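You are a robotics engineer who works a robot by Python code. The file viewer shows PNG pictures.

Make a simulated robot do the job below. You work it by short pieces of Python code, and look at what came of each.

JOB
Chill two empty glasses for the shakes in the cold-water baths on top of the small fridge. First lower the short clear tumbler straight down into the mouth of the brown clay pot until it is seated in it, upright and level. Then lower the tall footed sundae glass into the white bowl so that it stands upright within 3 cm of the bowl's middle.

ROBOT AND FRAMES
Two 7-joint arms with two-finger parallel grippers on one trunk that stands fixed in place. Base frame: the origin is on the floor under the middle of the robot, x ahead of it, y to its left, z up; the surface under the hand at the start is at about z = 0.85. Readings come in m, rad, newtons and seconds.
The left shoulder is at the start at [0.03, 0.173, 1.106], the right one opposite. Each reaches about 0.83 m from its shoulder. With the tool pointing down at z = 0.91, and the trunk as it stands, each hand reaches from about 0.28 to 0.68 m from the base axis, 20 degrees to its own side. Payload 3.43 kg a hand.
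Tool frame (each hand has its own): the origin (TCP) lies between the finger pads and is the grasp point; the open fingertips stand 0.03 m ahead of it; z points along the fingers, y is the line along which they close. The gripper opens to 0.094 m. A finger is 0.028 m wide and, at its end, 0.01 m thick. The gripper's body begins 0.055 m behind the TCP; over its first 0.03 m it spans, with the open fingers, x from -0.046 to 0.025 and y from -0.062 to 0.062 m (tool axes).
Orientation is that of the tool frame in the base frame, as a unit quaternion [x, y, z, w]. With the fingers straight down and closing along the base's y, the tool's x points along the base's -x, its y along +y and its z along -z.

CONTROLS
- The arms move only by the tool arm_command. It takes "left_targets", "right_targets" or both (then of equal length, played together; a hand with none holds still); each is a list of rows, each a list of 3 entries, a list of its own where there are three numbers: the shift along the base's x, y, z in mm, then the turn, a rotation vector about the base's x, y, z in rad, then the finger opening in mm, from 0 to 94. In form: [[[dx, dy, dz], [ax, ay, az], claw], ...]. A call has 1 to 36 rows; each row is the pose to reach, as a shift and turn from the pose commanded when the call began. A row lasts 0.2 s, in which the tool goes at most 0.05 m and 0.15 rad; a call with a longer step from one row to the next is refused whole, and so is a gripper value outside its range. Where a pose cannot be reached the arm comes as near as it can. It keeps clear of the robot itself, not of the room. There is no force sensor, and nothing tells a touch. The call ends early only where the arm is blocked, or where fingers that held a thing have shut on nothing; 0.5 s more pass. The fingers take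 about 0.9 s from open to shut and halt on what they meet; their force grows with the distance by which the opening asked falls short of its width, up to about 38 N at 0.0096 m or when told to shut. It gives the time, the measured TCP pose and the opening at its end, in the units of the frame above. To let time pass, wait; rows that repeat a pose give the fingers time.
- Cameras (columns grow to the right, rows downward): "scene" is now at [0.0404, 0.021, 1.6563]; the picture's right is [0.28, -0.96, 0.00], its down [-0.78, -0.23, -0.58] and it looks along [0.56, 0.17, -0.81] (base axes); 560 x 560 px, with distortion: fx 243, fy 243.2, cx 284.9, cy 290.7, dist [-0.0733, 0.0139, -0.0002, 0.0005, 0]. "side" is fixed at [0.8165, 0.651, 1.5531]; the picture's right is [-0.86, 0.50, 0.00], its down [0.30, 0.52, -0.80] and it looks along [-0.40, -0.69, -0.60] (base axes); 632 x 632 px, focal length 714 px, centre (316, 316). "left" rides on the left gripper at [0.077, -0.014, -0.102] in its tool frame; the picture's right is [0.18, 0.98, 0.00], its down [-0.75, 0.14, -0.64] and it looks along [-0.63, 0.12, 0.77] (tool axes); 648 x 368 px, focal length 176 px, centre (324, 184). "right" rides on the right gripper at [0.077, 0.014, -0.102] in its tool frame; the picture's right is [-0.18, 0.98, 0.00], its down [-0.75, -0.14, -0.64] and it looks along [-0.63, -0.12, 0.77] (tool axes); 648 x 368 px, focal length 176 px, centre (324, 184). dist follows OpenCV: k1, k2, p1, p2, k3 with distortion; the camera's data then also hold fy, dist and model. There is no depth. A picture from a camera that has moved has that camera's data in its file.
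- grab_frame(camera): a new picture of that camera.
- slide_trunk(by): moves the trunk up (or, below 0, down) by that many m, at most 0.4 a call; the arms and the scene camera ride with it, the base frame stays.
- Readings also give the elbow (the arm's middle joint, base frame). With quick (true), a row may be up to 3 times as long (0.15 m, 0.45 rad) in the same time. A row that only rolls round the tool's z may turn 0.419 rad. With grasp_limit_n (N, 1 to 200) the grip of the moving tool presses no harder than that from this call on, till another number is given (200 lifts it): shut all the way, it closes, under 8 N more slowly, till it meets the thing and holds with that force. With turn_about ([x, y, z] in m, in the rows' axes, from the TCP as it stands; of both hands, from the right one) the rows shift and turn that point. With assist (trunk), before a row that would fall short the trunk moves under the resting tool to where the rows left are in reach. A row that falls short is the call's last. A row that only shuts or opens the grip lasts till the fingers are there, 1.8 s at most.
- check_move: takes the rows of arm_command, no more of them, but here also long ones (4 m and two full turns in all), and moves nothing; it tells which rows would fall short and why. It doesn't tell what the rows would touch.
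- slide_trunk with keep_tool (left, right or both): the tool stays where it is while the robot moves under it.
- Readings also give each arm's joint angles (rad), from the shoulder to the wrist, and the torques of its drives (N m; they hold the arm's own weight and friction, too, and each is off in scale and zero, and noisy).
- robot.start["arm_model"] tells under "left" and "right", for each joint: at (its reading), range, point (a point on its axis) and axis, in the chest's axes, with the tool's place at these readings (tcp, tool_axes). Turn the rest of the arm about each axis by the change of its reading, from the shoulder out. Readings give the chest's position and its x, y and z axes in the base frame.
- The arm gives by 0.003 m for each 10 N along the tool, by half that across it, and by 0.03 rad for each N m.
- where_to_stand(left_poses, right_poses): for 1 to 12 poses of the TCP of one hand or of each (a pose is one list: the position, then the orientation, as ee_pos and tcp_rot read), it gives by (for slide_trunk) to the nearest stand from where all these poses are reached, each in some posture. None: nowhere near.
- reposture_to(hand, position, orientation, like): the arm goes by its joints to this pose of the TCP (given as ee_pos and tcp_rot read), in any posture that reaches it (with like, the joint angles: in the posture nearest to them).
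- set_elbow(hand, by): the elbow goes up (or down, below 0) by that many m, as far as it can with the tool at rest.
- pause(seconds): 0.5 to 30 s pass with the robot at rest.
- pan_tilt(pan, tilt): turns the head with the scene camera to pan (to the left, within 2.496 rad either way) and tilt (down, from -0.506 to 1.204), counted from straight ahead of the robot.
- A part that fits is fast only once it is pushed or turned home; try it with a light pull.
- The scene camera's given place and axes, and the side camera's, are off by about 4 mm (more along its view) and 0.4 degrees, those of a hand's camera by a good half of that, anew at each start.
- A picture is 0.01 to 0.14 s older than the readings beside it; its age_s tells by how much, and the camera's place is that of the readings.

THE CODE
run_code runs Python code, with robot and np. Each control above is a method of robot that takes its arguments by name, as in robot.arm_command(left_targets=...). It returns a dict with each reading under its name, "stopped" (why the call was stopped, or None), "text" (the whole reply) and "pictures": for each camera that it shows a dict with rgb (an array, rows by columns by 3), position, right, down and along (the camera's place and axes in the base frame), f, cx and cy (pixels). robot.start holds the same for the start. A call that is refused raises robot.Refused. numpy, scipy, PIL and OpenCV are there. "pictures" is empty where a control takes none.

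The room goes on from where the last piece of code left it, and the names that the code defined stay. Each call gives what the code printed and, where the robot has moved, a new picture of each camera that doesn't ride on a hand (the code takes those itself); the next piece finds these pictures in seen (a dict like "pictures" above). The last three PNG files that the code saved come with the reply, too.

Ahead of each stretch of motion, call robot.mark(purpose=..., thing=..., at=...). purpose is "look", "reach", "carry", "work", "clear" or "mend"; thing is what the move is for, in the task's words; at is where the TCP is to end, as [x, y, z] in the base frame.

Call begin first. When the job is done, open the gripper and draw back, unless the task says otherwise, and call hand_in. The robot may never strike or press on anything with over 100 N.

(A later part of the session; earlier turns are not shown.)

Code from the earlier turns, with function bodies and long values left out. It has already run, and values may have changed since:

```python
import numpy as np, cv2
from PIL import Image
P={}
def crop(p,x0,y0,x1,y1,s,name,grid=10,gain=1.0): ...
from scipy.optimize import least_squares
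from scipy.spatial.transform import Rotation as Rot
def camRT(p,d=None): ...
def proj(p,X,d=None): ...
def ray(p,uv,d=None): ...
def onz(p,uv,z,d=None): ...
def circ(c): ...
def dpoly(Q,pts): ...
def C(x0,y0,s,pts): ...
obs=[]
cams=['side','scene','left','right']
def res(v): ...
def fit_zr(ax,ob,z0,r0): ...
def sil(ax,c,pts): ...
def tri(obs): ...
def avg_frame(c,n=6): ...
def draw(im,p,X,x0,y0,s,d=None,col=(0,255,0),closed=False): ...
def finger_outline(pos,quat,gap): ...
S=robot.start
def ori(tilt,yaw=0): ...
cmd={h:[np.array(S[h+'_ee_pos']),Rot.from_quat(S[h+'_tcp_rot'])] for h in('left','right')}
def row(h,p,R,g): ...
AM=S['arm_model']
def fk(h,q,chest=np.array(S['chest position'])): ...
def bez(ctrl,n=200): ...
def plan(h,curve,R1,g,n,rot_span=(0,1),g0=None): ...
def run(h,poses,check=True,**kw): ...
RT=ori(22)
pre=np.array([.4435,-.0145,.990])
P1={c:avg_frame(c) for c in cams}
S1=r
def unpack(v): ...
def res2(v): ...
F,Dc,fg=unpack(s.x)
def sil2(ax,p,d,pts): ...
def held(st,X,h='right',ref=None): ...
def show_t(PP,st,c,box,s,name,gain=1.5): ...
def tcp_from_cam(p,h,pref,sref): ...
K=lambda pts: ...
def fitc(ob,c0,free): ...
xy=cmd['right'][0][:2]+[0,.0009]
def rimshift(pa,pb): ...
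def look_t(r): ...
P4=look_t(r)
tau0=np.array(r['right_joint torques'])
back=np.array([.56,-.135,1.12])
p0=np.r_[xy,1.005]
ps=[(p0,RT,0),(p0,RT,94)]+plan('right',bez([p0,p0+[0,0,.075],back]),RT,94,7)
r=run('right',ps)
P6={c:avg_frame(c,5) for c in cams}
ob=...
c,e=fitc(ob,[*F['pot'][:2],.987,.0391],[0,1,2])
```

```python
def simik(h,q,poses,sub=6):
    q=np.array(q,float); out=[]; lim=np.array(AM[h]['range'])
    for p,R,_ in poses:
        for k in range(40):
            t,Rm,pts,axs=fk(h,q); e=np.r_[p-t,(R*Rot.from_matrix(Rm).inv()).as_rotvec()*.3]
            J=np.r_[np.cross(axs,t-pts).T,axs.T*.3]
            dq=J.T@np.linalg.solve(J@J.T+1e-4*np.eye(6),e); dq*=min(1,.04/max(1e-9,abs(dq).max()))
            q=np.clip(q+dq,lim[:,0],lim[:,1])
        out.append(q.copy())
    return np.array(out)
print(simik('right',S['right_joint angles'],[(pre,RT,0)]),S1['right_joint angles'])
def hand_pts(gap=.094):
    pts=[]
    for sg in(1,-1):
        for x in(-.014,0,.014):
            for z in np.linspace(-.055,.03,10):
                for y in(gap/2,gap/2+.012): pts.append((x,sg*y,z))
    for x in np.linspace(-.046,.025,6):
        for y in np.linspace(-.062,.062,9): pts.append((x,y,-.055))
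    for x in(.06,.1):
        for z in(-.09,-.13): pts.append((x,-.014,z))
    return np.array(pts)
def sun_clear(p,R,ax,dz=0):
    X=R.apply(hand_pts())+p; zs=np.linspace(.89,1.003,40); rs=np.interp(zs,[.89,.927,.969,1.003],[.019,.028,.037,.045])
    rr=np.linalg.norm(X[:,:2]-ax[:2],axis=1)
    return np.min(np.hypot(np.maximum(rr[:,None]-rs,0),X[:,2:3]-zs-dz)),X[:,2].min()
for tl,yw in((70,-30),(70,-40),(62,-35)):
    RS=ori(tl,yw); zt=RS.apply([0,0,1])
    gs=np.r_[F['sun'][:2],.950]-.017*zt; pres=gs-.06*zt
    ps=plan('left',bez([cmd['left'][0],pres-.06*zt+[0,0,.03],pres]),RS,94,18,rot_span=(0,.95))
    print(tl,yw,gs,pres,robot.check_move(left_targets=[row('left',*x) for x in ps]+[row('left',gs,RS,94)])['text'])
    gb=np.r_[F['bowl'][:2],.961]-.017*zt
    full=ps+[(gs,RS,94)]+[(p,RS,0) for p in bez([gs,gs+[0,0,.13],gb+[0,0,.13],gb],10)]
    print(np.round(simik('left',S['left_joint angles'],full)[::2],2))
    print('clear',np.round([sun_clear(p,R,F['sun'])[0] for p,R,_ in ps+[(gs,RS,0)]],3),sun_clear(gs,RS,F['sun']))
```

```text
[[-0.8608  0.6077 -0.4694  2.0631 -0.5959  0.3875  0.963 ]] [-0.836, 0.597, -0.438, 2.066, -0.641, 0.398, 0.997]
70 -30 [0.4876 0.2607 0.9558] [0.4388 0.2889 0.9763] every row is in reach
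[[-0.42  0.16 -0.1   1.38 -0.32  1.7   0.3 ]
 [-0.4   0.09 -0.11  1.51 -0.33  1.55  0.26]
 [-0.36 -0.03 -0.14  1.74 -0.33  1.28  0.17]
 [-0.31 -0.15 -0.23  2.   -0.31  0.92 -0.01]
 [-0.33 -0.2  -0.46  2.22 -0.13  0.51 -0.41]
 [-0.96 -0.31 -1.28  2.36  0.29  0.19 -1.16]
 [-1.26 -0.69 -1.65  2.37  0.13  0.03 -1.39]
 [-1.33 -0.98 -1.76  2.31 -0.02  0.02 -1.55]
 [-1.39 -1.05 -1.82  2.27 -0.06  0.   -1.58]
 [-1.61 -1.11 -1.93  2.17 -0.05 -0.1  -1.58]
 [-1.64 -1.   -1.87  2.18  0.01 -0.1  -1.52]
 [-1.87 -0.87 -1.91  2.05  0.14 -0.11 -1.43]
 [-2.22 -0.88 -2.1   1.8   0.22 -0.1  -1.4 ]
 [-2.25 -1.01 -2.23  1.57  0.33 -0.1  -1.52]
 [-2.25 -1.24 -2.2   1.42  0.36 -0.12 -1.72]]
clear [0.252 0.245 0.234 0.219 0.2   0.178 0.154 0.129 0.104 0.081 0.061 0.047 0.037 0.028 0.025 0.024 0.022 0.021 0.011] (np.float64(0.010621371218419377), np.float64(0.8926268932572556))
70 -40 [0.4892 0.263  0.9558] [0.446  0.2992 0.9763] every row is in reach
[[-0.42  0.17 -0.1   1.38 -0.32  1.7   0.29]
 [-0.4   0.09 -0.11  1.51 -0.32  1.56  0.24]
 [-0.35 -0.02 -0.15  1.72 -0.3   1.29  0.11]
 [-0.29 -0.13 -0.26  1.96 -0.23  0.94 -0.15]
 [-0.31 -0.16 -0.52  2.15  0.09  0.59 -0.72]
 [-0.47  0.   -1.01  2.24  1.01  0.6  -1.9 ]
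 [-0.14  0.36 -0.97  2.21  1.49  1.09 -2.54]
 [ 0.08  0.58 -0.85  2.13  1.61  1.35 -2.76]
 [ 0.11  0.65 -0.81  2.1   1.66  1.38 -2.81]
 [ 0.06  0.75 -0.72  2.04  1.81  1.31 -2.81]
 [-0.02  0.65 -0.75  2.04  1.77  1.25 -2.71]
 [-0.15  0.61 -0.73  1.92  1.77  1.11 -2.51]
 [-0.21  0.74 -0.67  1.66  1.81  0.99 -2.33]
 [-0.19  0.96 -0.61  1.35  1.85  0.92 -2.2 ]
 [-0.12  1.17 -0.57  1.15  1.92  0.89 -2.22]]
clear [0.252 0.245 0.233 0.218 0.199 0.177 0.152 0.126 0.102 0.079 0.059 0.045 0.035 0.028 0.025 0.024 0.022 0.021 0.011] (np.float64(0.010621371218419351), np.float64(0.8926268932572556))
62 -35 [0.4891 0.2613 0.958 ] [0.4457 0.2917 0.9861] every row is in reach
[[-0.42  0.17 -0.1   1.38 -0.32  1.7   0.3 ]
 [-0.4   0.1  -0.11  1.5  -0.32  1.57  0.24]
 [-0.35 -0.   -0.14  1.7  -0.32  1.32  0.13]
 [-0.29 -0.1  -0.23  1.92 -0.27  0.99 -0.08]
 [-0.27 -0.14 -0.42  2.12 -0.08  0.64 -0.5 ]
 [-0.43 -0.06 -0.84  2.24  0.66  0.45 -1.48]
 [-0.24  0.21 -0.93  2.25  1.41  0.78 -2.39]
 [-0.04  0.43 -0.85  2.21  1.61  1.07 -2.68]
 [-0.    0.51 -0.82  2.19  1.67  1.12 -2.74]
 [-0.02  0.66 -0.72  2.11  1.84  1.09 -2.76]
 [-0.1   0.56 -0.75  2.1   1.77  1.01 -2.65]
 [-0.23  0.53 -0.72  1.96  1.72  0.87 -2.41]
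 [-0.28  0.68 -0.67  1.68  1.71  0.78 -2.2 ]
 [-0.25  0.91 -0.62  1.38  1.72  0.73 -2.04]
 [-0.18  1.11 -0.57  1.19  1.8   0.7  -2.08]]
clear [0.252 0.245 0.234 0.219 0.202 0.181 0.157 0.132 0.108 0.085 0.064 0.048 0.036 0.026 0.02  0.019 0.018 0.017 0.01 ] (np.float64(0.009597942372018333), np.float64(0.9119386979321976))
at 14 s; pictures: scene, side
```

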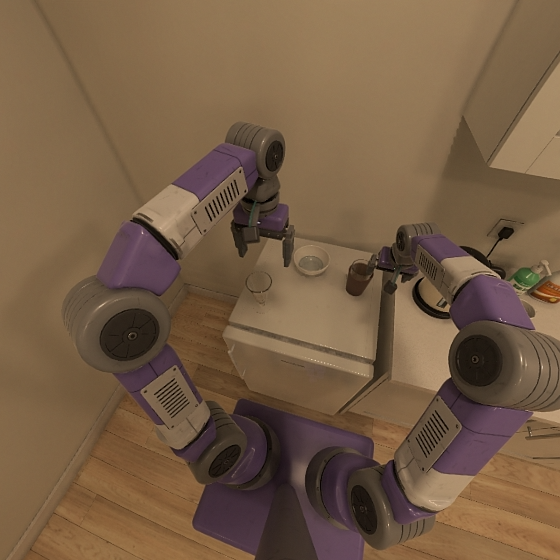

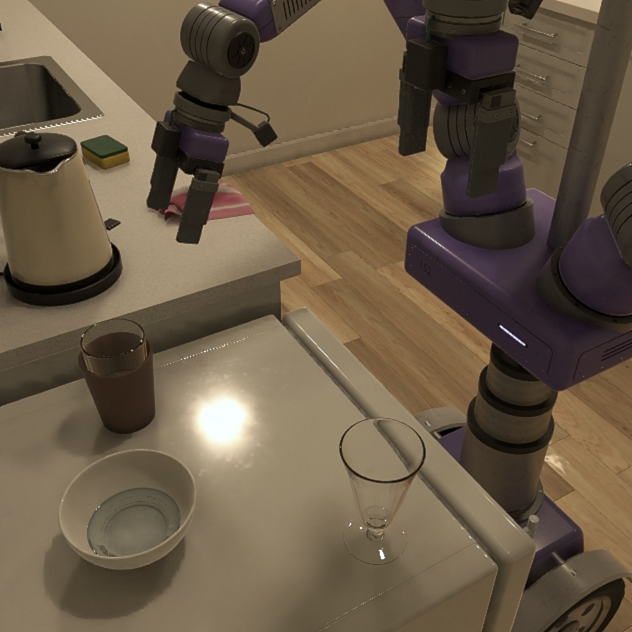

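```python
for tl,yw in((62,-45),(58,-45),(62,-52)):
    RS=ori(tl,yw); zt=RS.apply([0,0,1])
    gs=np.r_[F['sun'][:2],.952]-.018*zt; pres=gs-.06*zt
    ps=plan('left',bez([cmd['left'][0],pres-.07*zt+[0,0,.03],pres]),RS,94,18,rot_span=(0,.95))
    gb=np.r_[F['bowl'][:2],.963]-.018*zt
    full=ps+[(gs,RS,94)]+[(p,RS,0) for p in bez([gs,gs+[0,0,.13],gb+[0,0,.13],gb],10)]+[(gb-.1*zt,RS,94)]
    print(tl,yw,gs,pres,robot.check_move(left_targets=[row('left',*x) for x in full])['text'])
    Q=simik('left',S['left_joint angles'],full)
    print(np.round(Q[::3],2),'max step',abs(np.diff(Q,axis=0)).max())
    print('elbow',fk('left',Q[18])[2][3],fk('left',Q[-2])[2][3])
    print('clear',np.round([sun_clear(p,R,F['sun'])[0] for p,R,_ in ps+[(gs,RS,0)]],3)[-8:],sun_clear(gs,RS,F['sun']))
```

```text
62 -45 [0.4902 0.2639 0.9605] [0.4527 0.3014 0.9886] every row is in reach
[[-0.42  0.17 -0.1   1.38 -0.32  1.7   0.29]
 [-0.37  0.05 -0.13  1.58 -0.31  1.46  0.16]
 [-0.27 -0.09 -0.25  1.88 -0.2   1.02 -0.21]
 [-0.23 -0.06 -0.59  2.09  0.37  0.65 -1.16]
 [ 0.04  0.26 -0.69  2.09  1.19  0.92 -2.29]
 [ 0.21  0.49 -0.61  2.02  1.39  1.13 -2.62]
 [ 0.17  0.63 -0.52  1.98  1.55  1.05 -2.68]
 [ 0.04  0.51 -0.53  1.92  1.46  0.97 -2.43]
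 [-0.09  0.69 -0.48  1.55  1.43  0.87 -2.1 ]
 [-0.07  1.05 -0.45  1.08  1.44  0.82 -1.91]] max step 0.4769827879612716
elbow [0.2376 0.308  1.316 ] [0.3362 0.2124 1.2044]
clear [0.052 0.04  0.03  0.022 0.019 0.018 0.017 0.01 ] (np.float64(0.009676529174633623), np.float64(0.9144081694949835))
58 -45 [0.4906 0.2635 0.9615] [0.4547 0.2995 0.9933] every row is in reach
[[-0.42  0.17 -0.1   1.38 -0.32  1.7   0.29]
 [-0.37  0.06 -0.12  1.57 -0.31  1.48  0.16]
 [-0.26 -0.07 -0.24  1.86 -0.21  1.06 -0.2 ]
 [-0.19 -0.05 -0.52  2.06  0.29  0.68 -1.07]
 [ 0.06  0.22 -0.62  2.08  1.08  0.84 -2.17]
 [ 0.22  0.43 -0.55  2.02  1.31  1.01 -2.53]
 [ 0.19  0.59 -0.46  1.97  1.48  0.94 -2.61]
 [ 0.06  0.47 -0.48  1.9   1.36  0.88 -2.34]
 [-0.09  0.67 -0.44  1.52  1.29  0.81 -1.98]
 [-0.08  1.04 -0.42  1.04  1.29  0.79 -1.78]] max step 0.43604154973715037
elbow [0.2273 0.311  1.3239] [0.3355 0.212  1.2068]
clear [0.053 0.04  0.029 0.02  0.017 0.016 0.015 0.008] (np.float64(0.008017564411791049), np.float64(0.9244264709215435))
62 -52 [0.4916 0.2652 0.9605] [0.459  0.307  0.9886] every row is in reach
[[-0.42  0.17 -0.1   1.38 -0.32  1.7   0.29]
 [-0.36  0.06 -0.13  1.57 -0.3   1.47  0.14]
 [-0.25 -0.07 -0.26  1.85 -0.15  1.04 -0.3 ]
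 [-0.13 -0.   -0.54  2.02  0.45  0.76 -1.3 ]
 [ 0.17  0.31 -0.57  1.98  1.08  1.01 -2.24]
 [ 0.32  0.52 -0.49  1.89  1.23  1.17 -2.54]
 [ 0.27  0.64 -0.42  1.87  1.37  1.07 -2.61]
 [ 0.15  0.53 -0.42  1.81  1.29  1.03 -2.37]
 [ 0.01  0.72 -0.38  1.43  1.27  0.96 -2.04]
 [ 0.01  1.1  -0.37  0.9   1.27  0.94 -1.82]] max step 0.4085411580978393
elbow [0.2364 0.3242 1.3059] [0.3419 0.226  1.1764]
clear [0.051 0.039 0.03  0.022 0.019 0.018 0.017 0.01 ] (np.float64(0.009676529174633623), np.float64(0.9144081694949835))
at 14 s; pictures: scene, side
```

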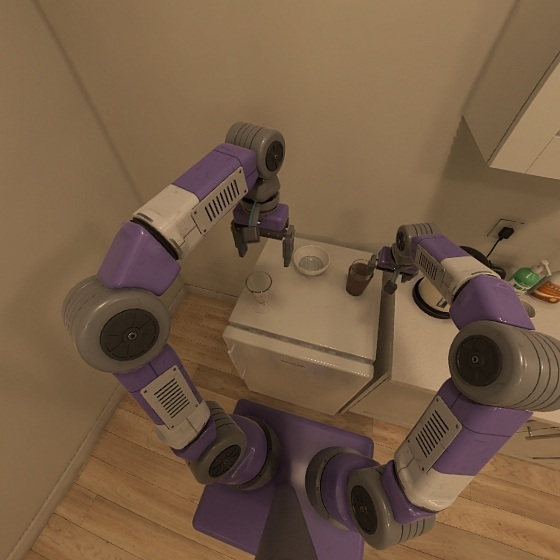

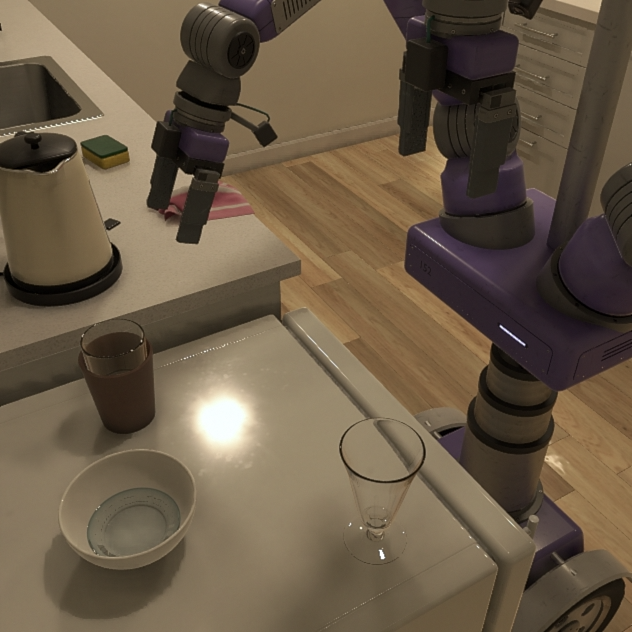

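```python
RS=ori(64,-48); zt=RS.apply([0,0,1])
gs=np.r_[F['sun'][:2],.952]-.018*zt; pres=gs-.065*zt
ps=plan('left',bez([cmd['left'][0],pres-.075*zt+[0,0,.025],pres]),RS,94,20,rot_span=(0,.95))
print(np.round([sun_clear(p,R,F['sun'])[0] for p,R,_ in ps],3))
robot.mark(purpose='reach',thing='tall footed sundae glass',at=gs.tolist())
r=run('left',ps); S7=r
P7={c:avg_frame(c,4) for c in cams}
im=crop(P7['left'],200,20,450,270,4,None,gain=1.6)
for c_ in (F['sun'],[*F['sun'][:2],.853,.037]): draw(im,P7['left'],circ(c_),200,20,4,Dc['left'])
for X in finger_outline(r['left_ee_pos'],r['left_tcp_rot'],.096): draw(im,P7['left'],X,200,20,4,Dc['left'],col=(0,200,255))
Image.fromarray(im).save('a.png')
im=crop(P7['side'],320,400,560,600,4,None,gain=1.5)
for c_ in (F['sun'],[*F['sun'][:2],.853,.037]): draw(im,P7['side'],circ(c_),320,400,4,Dc['side'])
for X in finger_outline(r['left_ee_pos'],r['left_tcp_rot'],.096): draw(im,P7['side'],X,320,400,4,Dc['side'],col=(0,200,255))
Image.fromarray(im).save('b.png')
```

```text
[0.252 0.247 0.238 0.226 0.211 0.194 0.174 0.152 0.131 0.11  0.091 0.074 0.06  0.049 0.04  0.032 0.026 0.023 0.021 0.021]
t 18.5 pos [0.4524, 0.3079, 0.9879] err mm [ 0.8924 -0.2373 -0.4848] rot err [-0.0016 -0.0018 -0.0007] gap 0.0941
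 q [0.258, 0.55, -0.592, 1.957, 1.37, 1.21, -2.634] tau [-6.25, -10.75, 0.55, -4.68, 0.44, 0.43, -0.04] chest [-0.0001, -0.0005, 1.1065] elbow [0.2124, 0.3283, 1.3271]
at 19 s; pictures: scene, side, a.png, b.png
```

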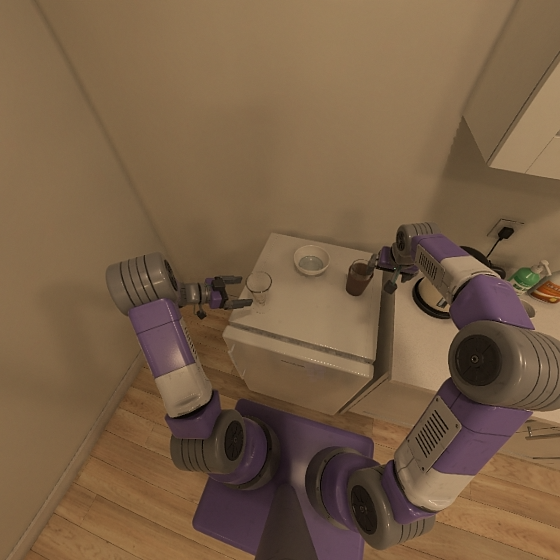

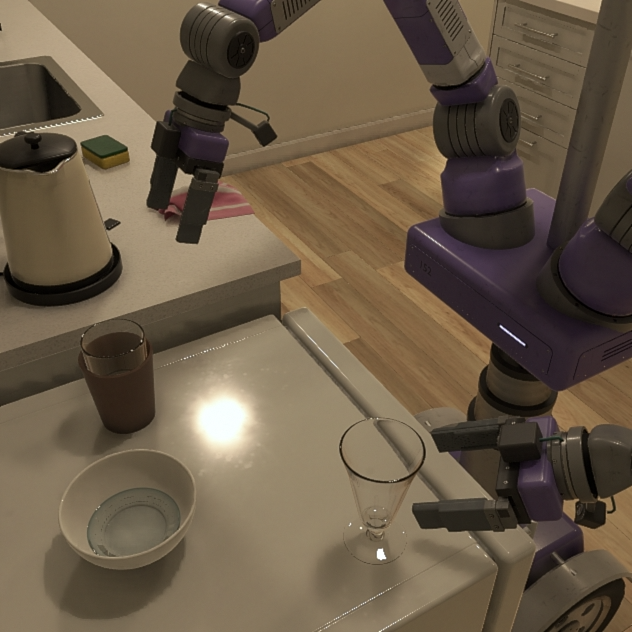

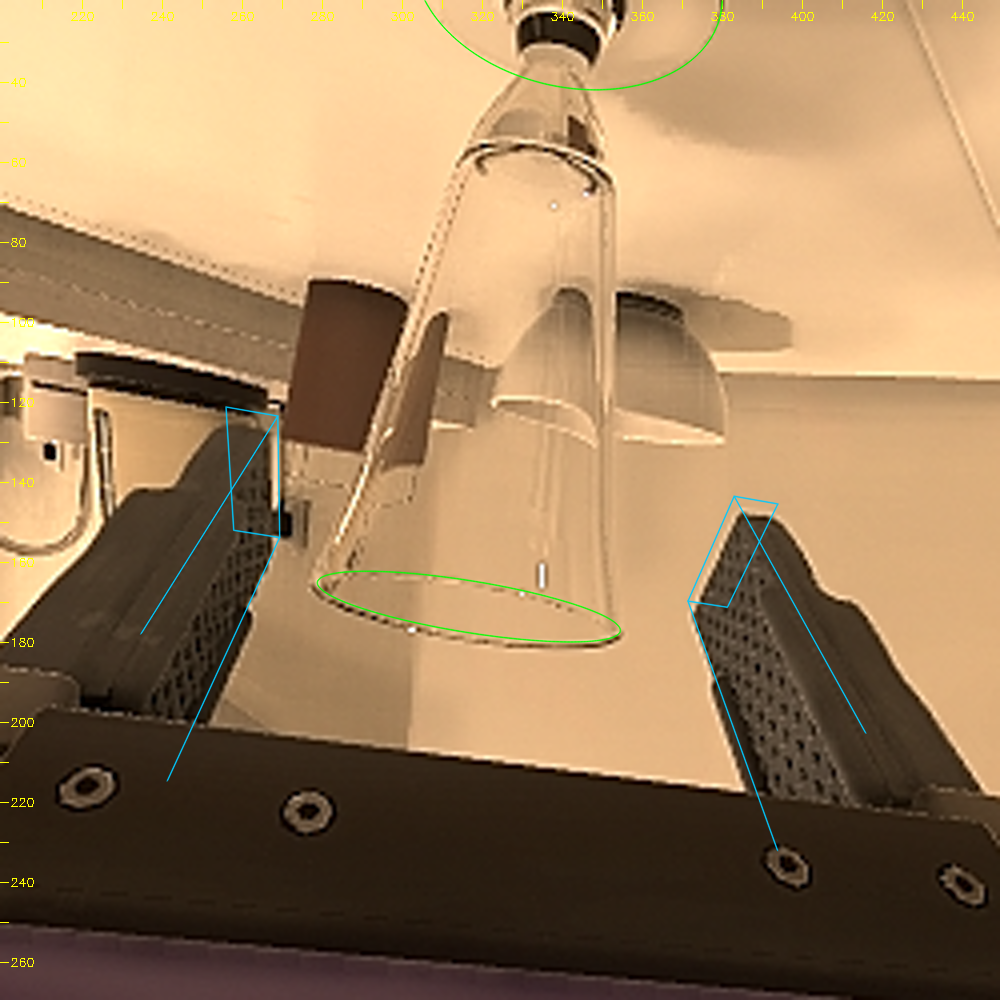

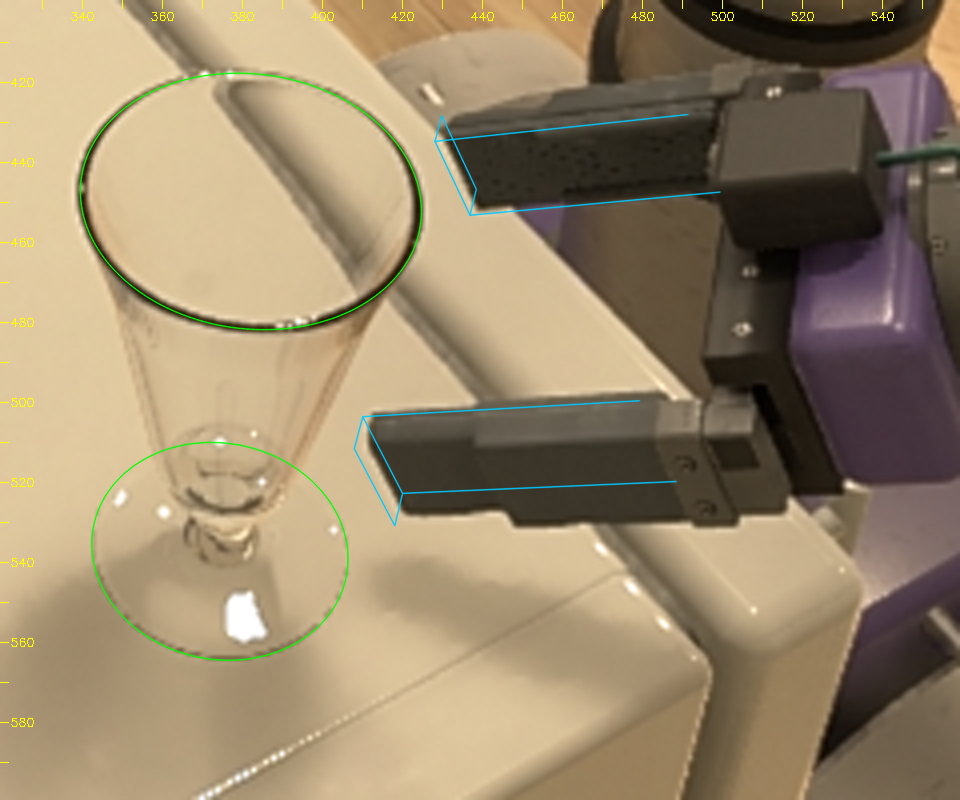

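```python
ps=plan('left',bez([cmd['left'][0],gs]),RS,94,6)+[(gs,RS,0)]
r=run('left',ps,grasp_limit_n=16); S8=r
P8={c:avg_frame(c,4) for c in cams}
im=crop(P8['left'],200,0,450,250,4,None,gain=1.6)
for c_ in (F['sun'],[*F['sun'][:2],.853,.037]): draw(im,P8['left'],circ(c_),200,0,4,Dc['left'])
Image.fromarray(im).save('a.png')
im=crop(P8['side'],320,400,500,590,5,None,gain=1.5)
for c_ in (F['sun'],[*F['sun'][:2],.853,.037]): draw(im,P8['side'],circ(c_),320,400,5,Dc['side'])
Image.fromarray(im).save('b.png')
```

```text
t 21.5 pos [0.4888, 0.264, 0.9593] err mm [-1.7993 -0.7216 -0.5907] rot err [-0.0029  0.0036 -0.0028] gap 0.0743
 q [0.192, 0.661, -0.534, 1.934, 1.511, 1.133, -2.677] tau [-6.96, -11.6, 0.9, -5.02, 0.32, 0.54, -0.08] chest [-0.0001, -0.0005, 1.1067] elbow [0.2455, 0.3101, 1.3079]
at 22 s; pictures: scene, side, a.png, b.png
```

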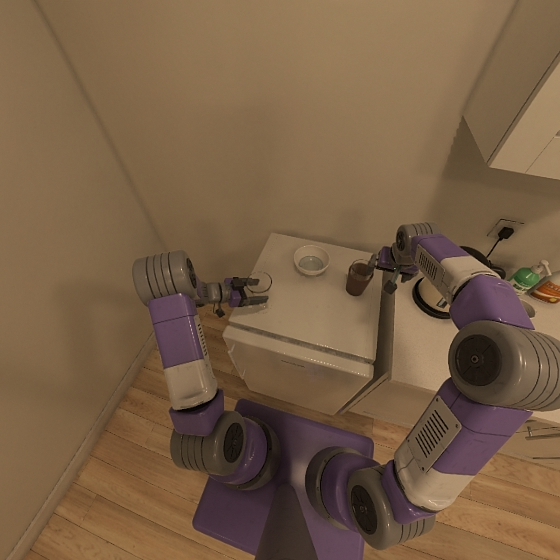

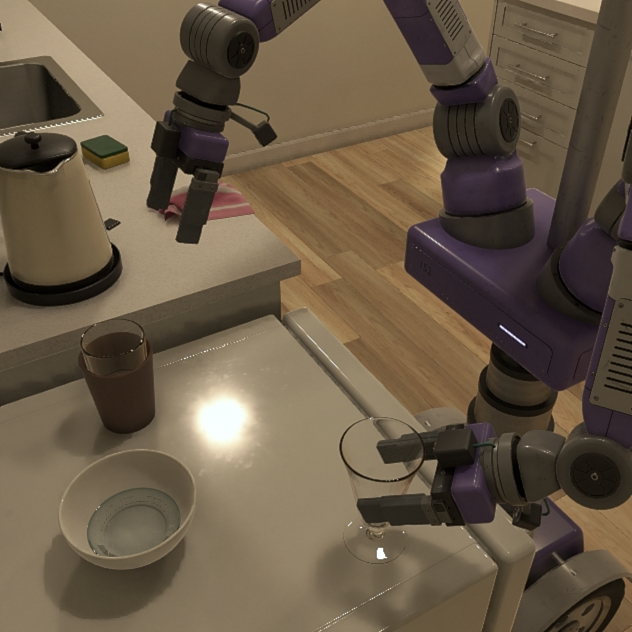

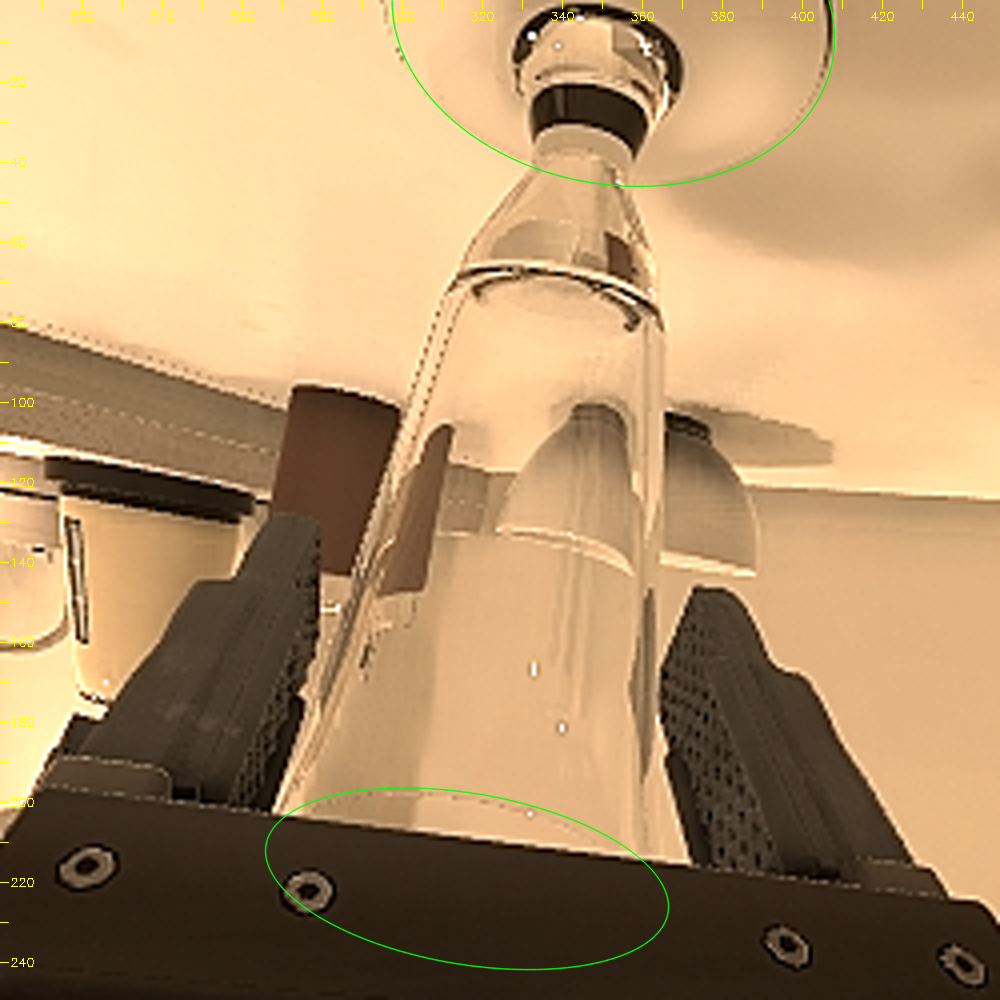

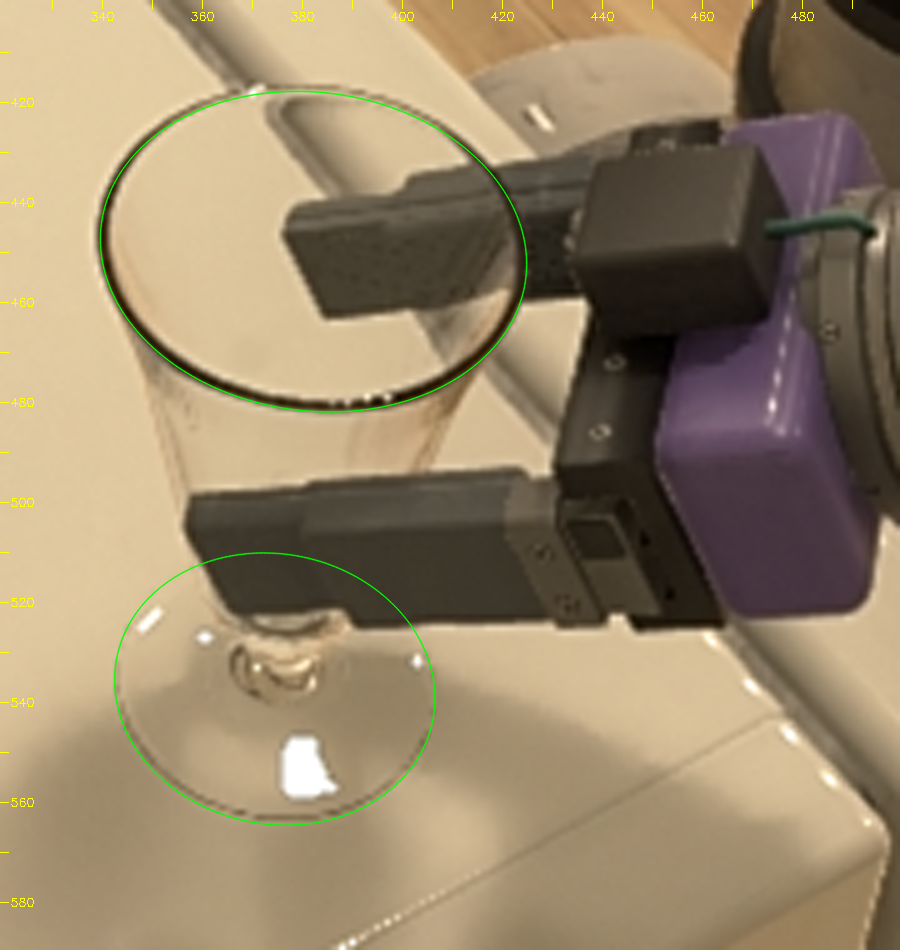

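```python
dxy=np.r_[F['bowl'][:2]-F['sun'][:2],0]; gb=gs+dxy
cv_=bez([gs,gs+[0,0,.11],gs+.5*dxy+[0,0,.11],gb+[0,0,.125],gb+[0,0,.10],gb+[0,0,.045]])
d=np.linalg.norm(cv_[:,:2]-gb[:2],axis=1); m=(d>.025)&(d<.125); zmin=(cv_[m,2]-gs[2]+.85).min(); print('min foot z over rim',zmin,'max',(cv_[:,2]-gs[2]+.85).max())
assert zmin>.936
robot.mark(purpose='carry',thing='tall footed sundae glass',at=(gb+[0,0,.011]).tolist())
r=run('left',plan('left',cv_,RS,0,17)); S9=r
P9={c:avg_frame(c,5) for c in cams}
def show_s(PP,dz):
    cs=([*F['bowl'][:2],F['sun'][2]+dz,F['sun'][3]],[*F['bowl'][:2],.853+dz,.037])
    for c,box,s,nm in(('left',(170,0,560,230),3,'a.png'),('side',(30,340,230,580),4,'b.png'),('right',(395,60,595,210),5,'c.png')):
        im=crop(PP[c],*box,s,None,gain=1.5)
        for c_ in cs: draw(im,PP[c],circ(c_),box[0],box[1],s,Dc[c])
        draw(im,PP[c],circ(F['bowl']),box[0],box[1],s,Dc[c],col=(0,200,255))
        Image.fromarray(im).save(nm)
show_s(P9,.045)
```

```text
min foot z over rim 0.9495059143167114 max 0.9578407777996129
t 25.2 pos [0.7279, 0.1267, 1.0043] err mm [-0.2206  0.2943 -0.5907] rot err [-0.0021 -0.0004  0.0016] gap 0.0739
 q [-0.047, 1.107, -0.454, 0.983, 1.457, 0.894, -1.908] tau [-11.06, -18.06, 1.46, -10.68, 1.02, 0.27, -0.05] chest [0.0003, -0.0005, 1.1064] elbow [0.3318, 0.2126, 1.2154]
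at 25 s; pictures: scene, side, a.png, b.png, c.png
```

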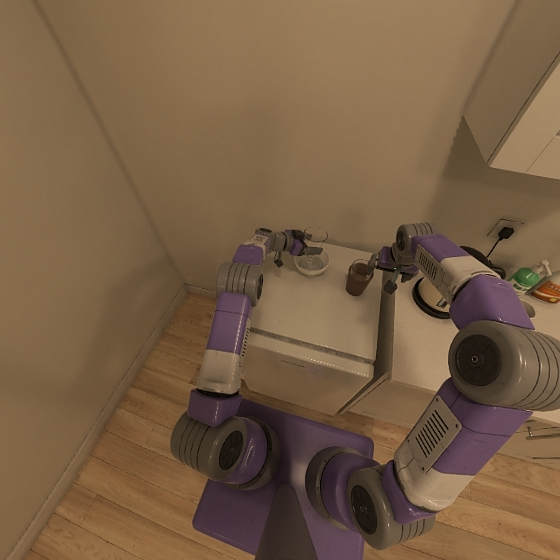

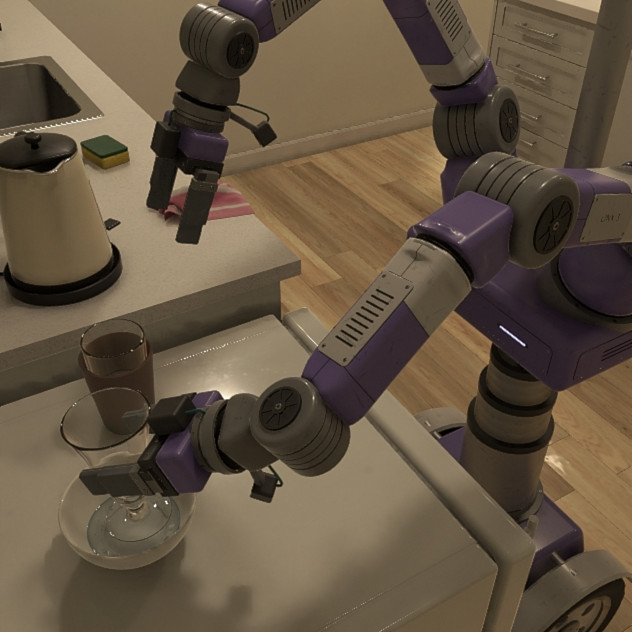

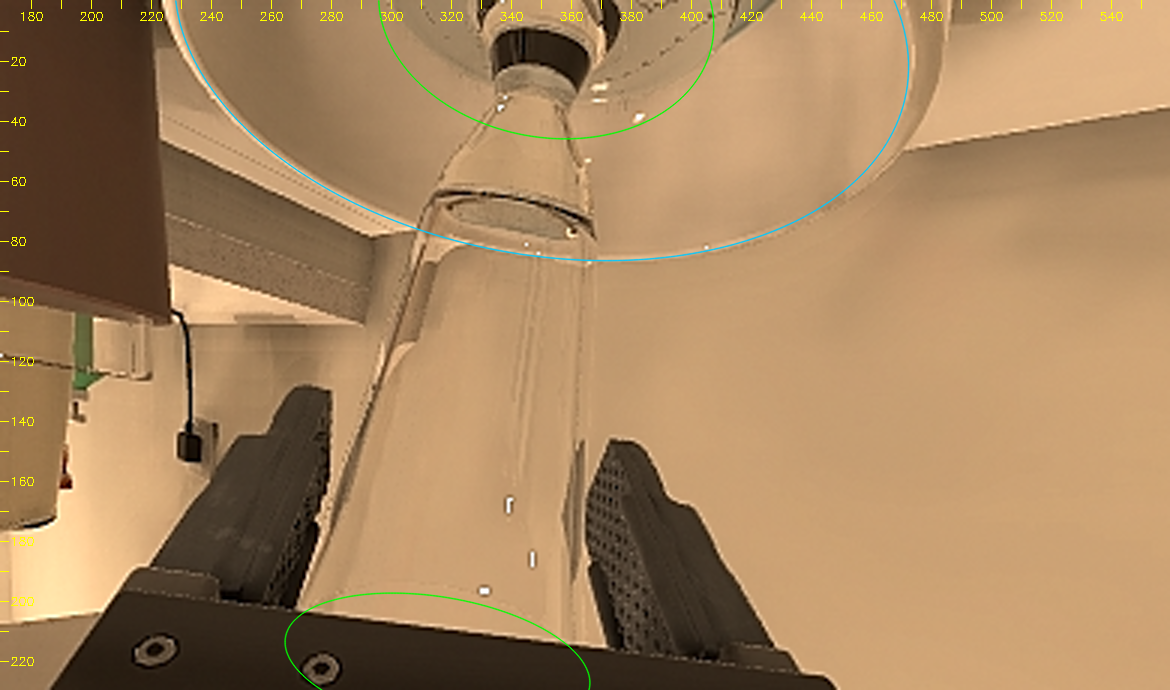

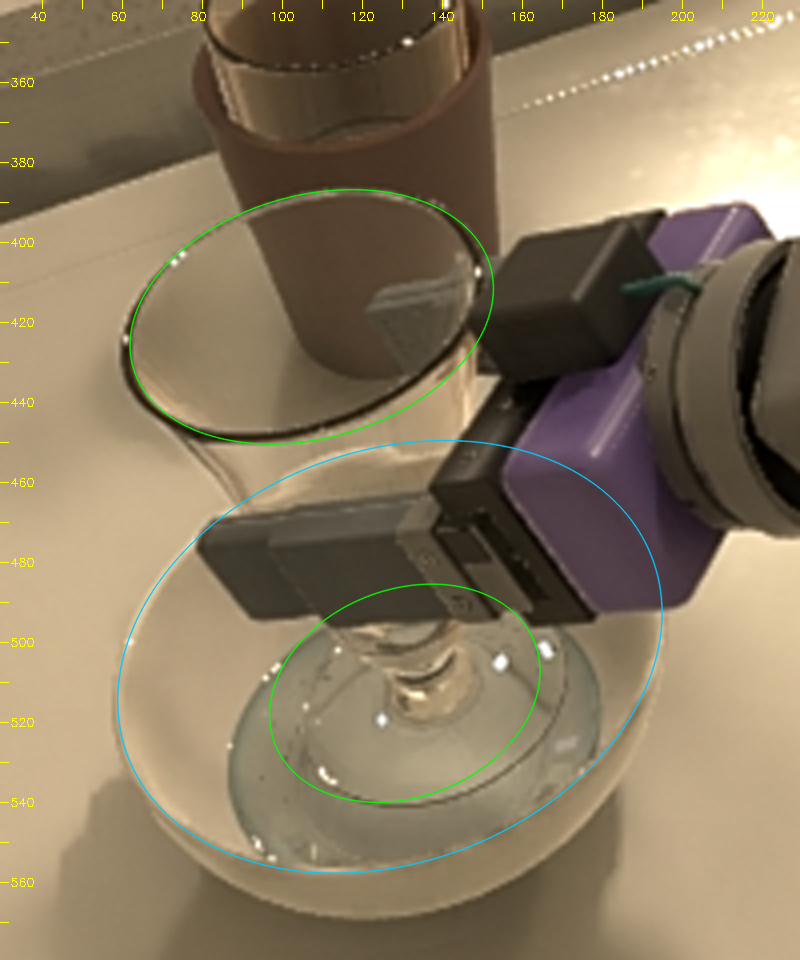

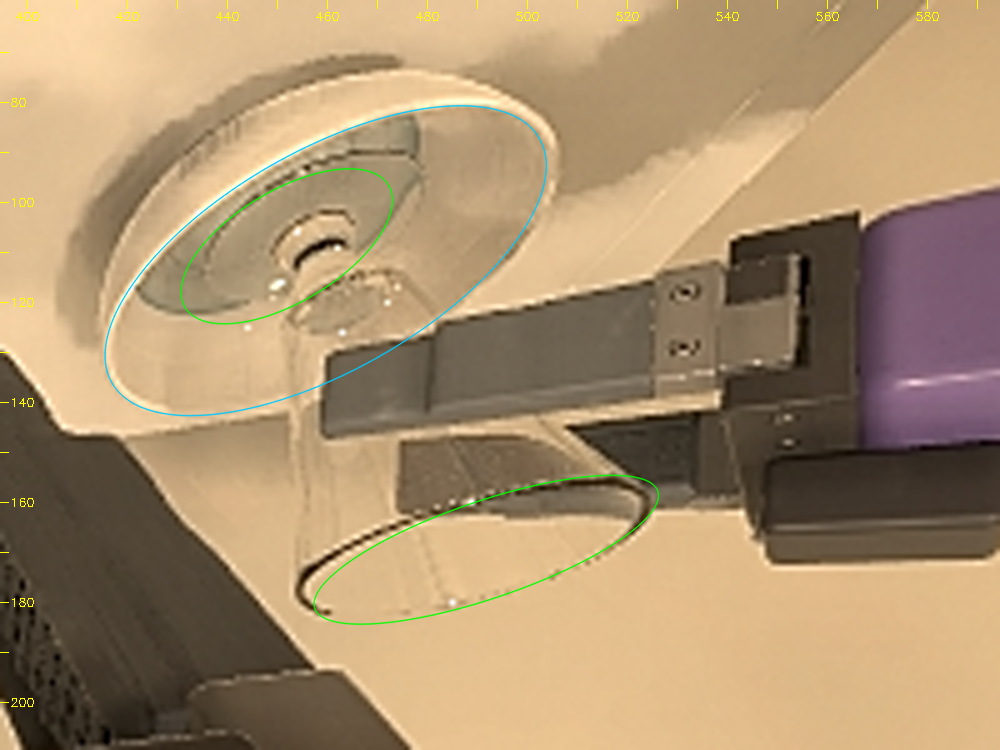

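```python
crop(P9['side'],45,375,195,565,6,'a.png',gain=1.7)
crop(P9['right'],405,70,540,195,8,'b.png',gain=1.5)
crop(P9['scene'],285,218,340,282,14,'c.png',gain=1.5)
```

```text
at 25 s; pictures: a.png, b.png, c.png
```

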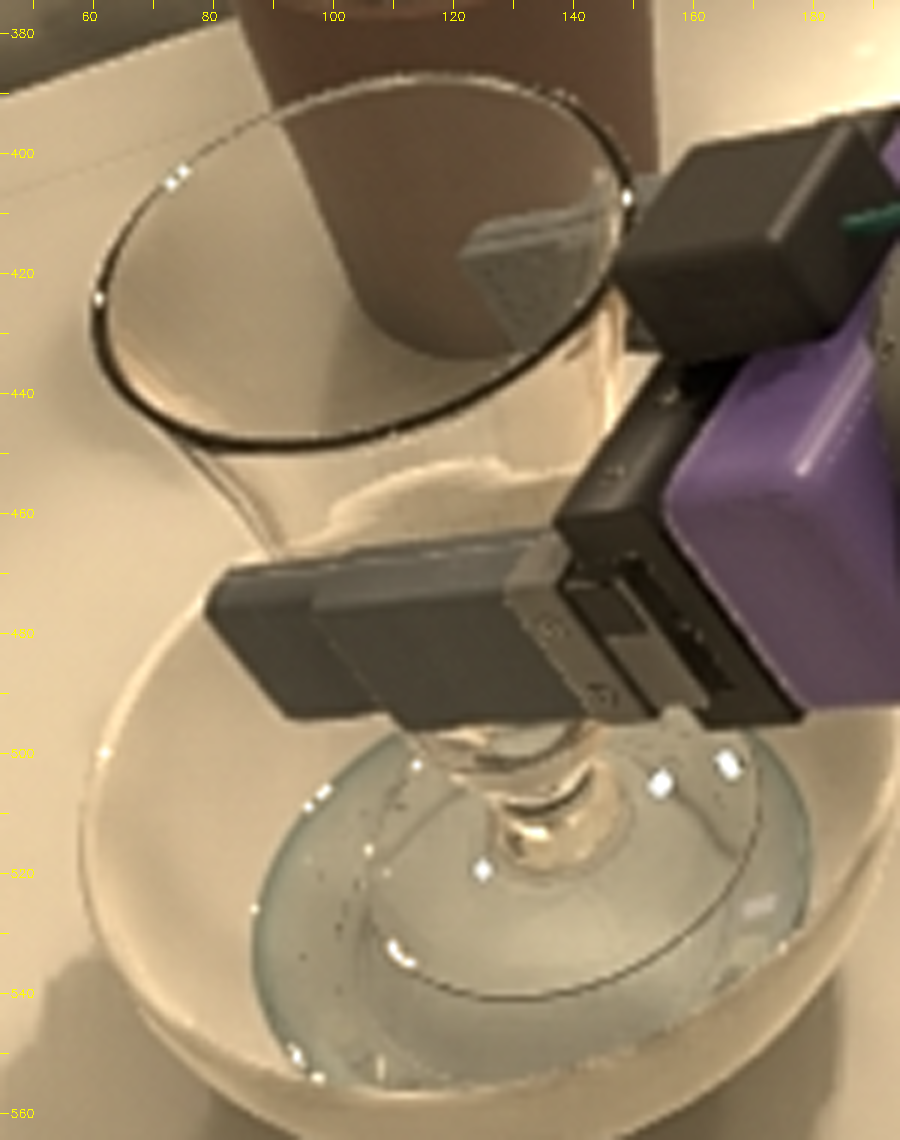

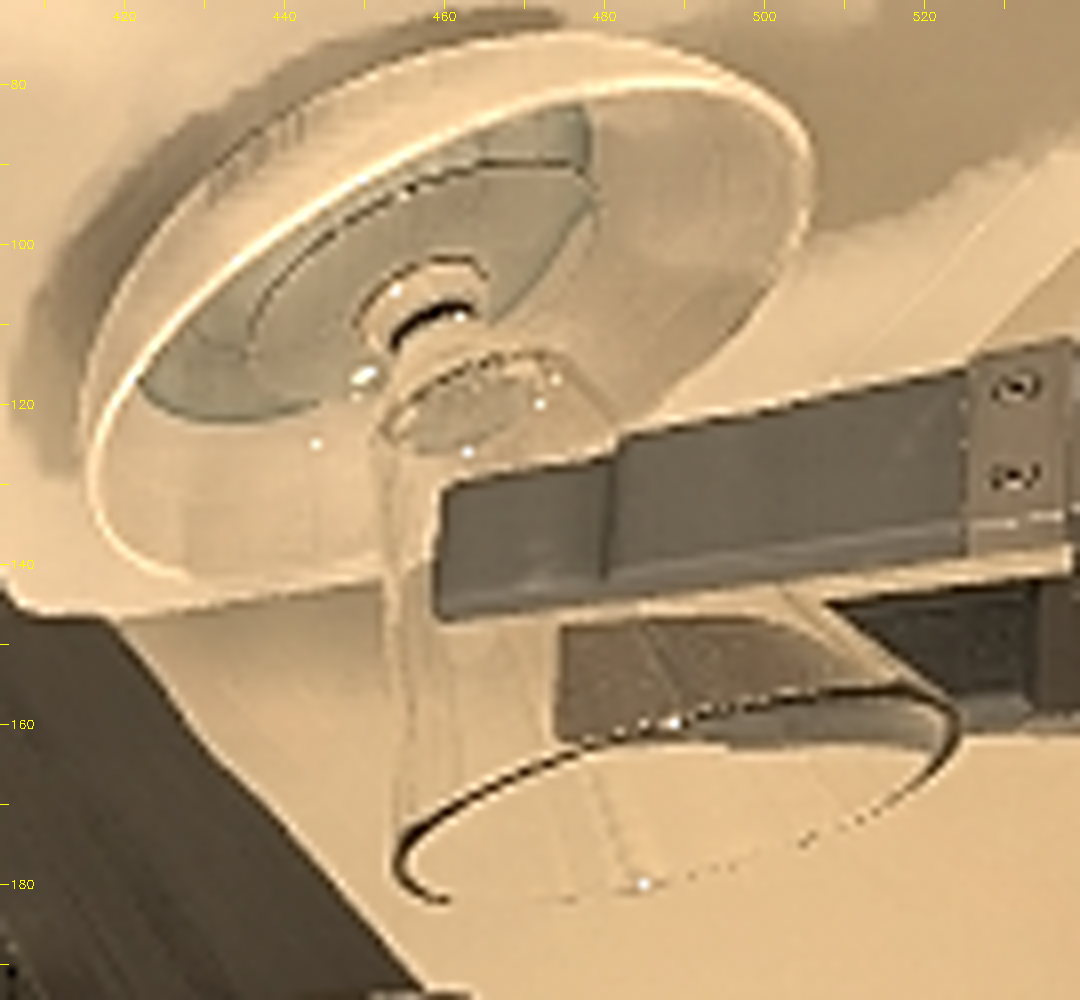

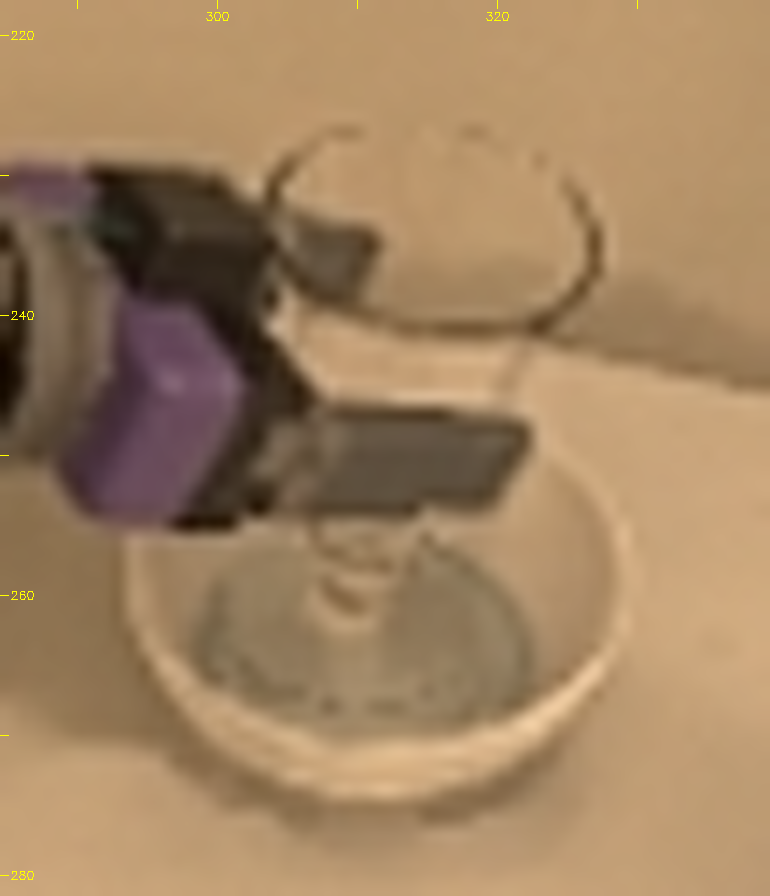

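```python
def sun_model(v):
    R=Rot.from_rotvec([v[3],v[4],0])
    return {'rim':R.apply(circ([0,0,.1493,.0438]))+v[:3],'foot':R.apply(circ([0,0,0,.0368]))+v[:3]}
def fit_sun(PP,ob,v0):
    def f(v):
        M=sun_model(v); return np.concatenate([dpoly(proj(PP[c],M[k],Dc[c]),pts) for c,k,pts in ob])
    s=least_squares(f,v0,x_scale=[.001]*3+[.01]*2); return s.x,np.sqrt(np.mean(s.fun**2))
ob=[('side','rim',C(45,375,6,[(98,320),(125,237),(178,178),(280,115),(420,78),(530,88),(595,130),(627,198),(590,305),(500,380),(395,428),(270,445),(170,428),(115,380)])),
('side','foot',C(45,375,6,[(370,915),(420,975),(510,1000),(600,985),(690,928),(745,850),(760,790),(385,810)])),
('right','rim',C(405,70,8,[(398,865),(430,820),(530,768),(675,722),(800,698),(900,690),(952,725),(920,778),(810,838),(645,884),(440,900)])),
('right','foot',C(405,70,8,[(250,335),(285,272),(345,222),(410,190),(490,165),(570,165),(598,205)])),
('scene','rim',C(285,218,14,[(272,200),(345,132),(475,132),(570,185),(597,255),(545,320),(450,330),(340,305)]))]
v,e=fit_sun(P9,ob,np.r_[F['bowl'][:2],.898,0,0]); print(v,e,'tilt',np.degrees(v[3:]),np.degrees(np.linalg.norm(v[3:])))
yt=RS.apply([0,1,0]); uh=np.r_[zt[:2],0]/np.linalg.norm(zt[:2])
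print('about closing axis',np.degrees(np.dot(np.r_[v[3:],0],yt)),'about approach',np.degrees(np.dot(np.r_[v[3:],0],uh)))
bo=[(P['side'],Dc['side'],[o for o in obs if o[0]=='bowl' and o[1]=='side'][0][2]),(P['scene'],Dc['scene'],[o for o in obs if o[0]=='bowl' and o[1]=='scene'][0][2]),
(P9['right'],Dc['right'],C(405,70,8,[(93,485),(135,375),(240,260),(358,180),(500,113),(660,83),(760,103),(806,185),(770,290),(700,365),(130,560)]))]
bc,e=fitc(bo,F['bowl'],[0,1,2,3]); print('bowl',bc,e,'foot off',v[:2]-bc[:2])
```

```text
[0.7322 0.1207 0.8971 0.0641 0.0562] 0.45633887478501384 tilt [3.671  3.2185] 4.882096800707233
about closing axis 4.88166977843908 about approach 0.06457047119496652
bowl [0.7386 0.115  0.9197 0.0732] 0.54 foot off [-0.0064  0.0057]
at 25 s; pictures: none, as the robot has not moved
```

```python
bcen=np.array([.7388,.1147])
RS2=ori(69,-48); dR=RS2*RS.inv()
foot=v[:3]; tgt=np.r_[bcen,.883]
p2=tgt+dR.apply(cmd['left'][0]-foot); print(p2-cmd['left'][0])
r=run('left',plan('left',bez([cmd['left'][0],p2]),RS2,0,4)); S10=r
P10={c:avg_frame(c,5) for c in cams}
def show_m(PP,v_):
    M=sun_model(v_)
    for c,box,s,nm in(('side',(45,375,195,565),6,'a.png'),('right',(405,70,540,195),8,'b.png')):
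        im=crop(PP[c],*box,s,None,gain=1.6)
        for X in M.values():
            for q in (proj(PP[c],X[::8],Dc[c])-box[:2])*s: cv2.circle(im,(int(q[0]),int(q[1])),1,(0,255,0),-1)
        Image.fromarray(im).save(nm)
show_m(P10,np.r_[tgt,0,0])
Image.fromarray(np.hstack([crop(PP['left'],290,0,410,110,4,None,gain=1.6) for PP in(P8,P9,P10)])).save('c.png')
```

```text
[ 0.0003  0.001  -0.0151]
t 26.3 pos [0.7284, 0.129, 0.9901] err mm [-0.0162  1.6149  0.3109] rot err [-0.0039  0.0039  0.0022] gap 0.0739
 q [0.014, 1.14, -0.379, 0.99, 1.548, 0.904, -2.042] tau [-11.27, -18.06, 2.42, -10.25, 1.08, 0.43, -0.06] chest [0.0002, -0.0003, 1.1064] elbow [0.3363, 0.2237, 1.196]
at 26 s; pictures: scene, side, a.png, b.png, c.png
```

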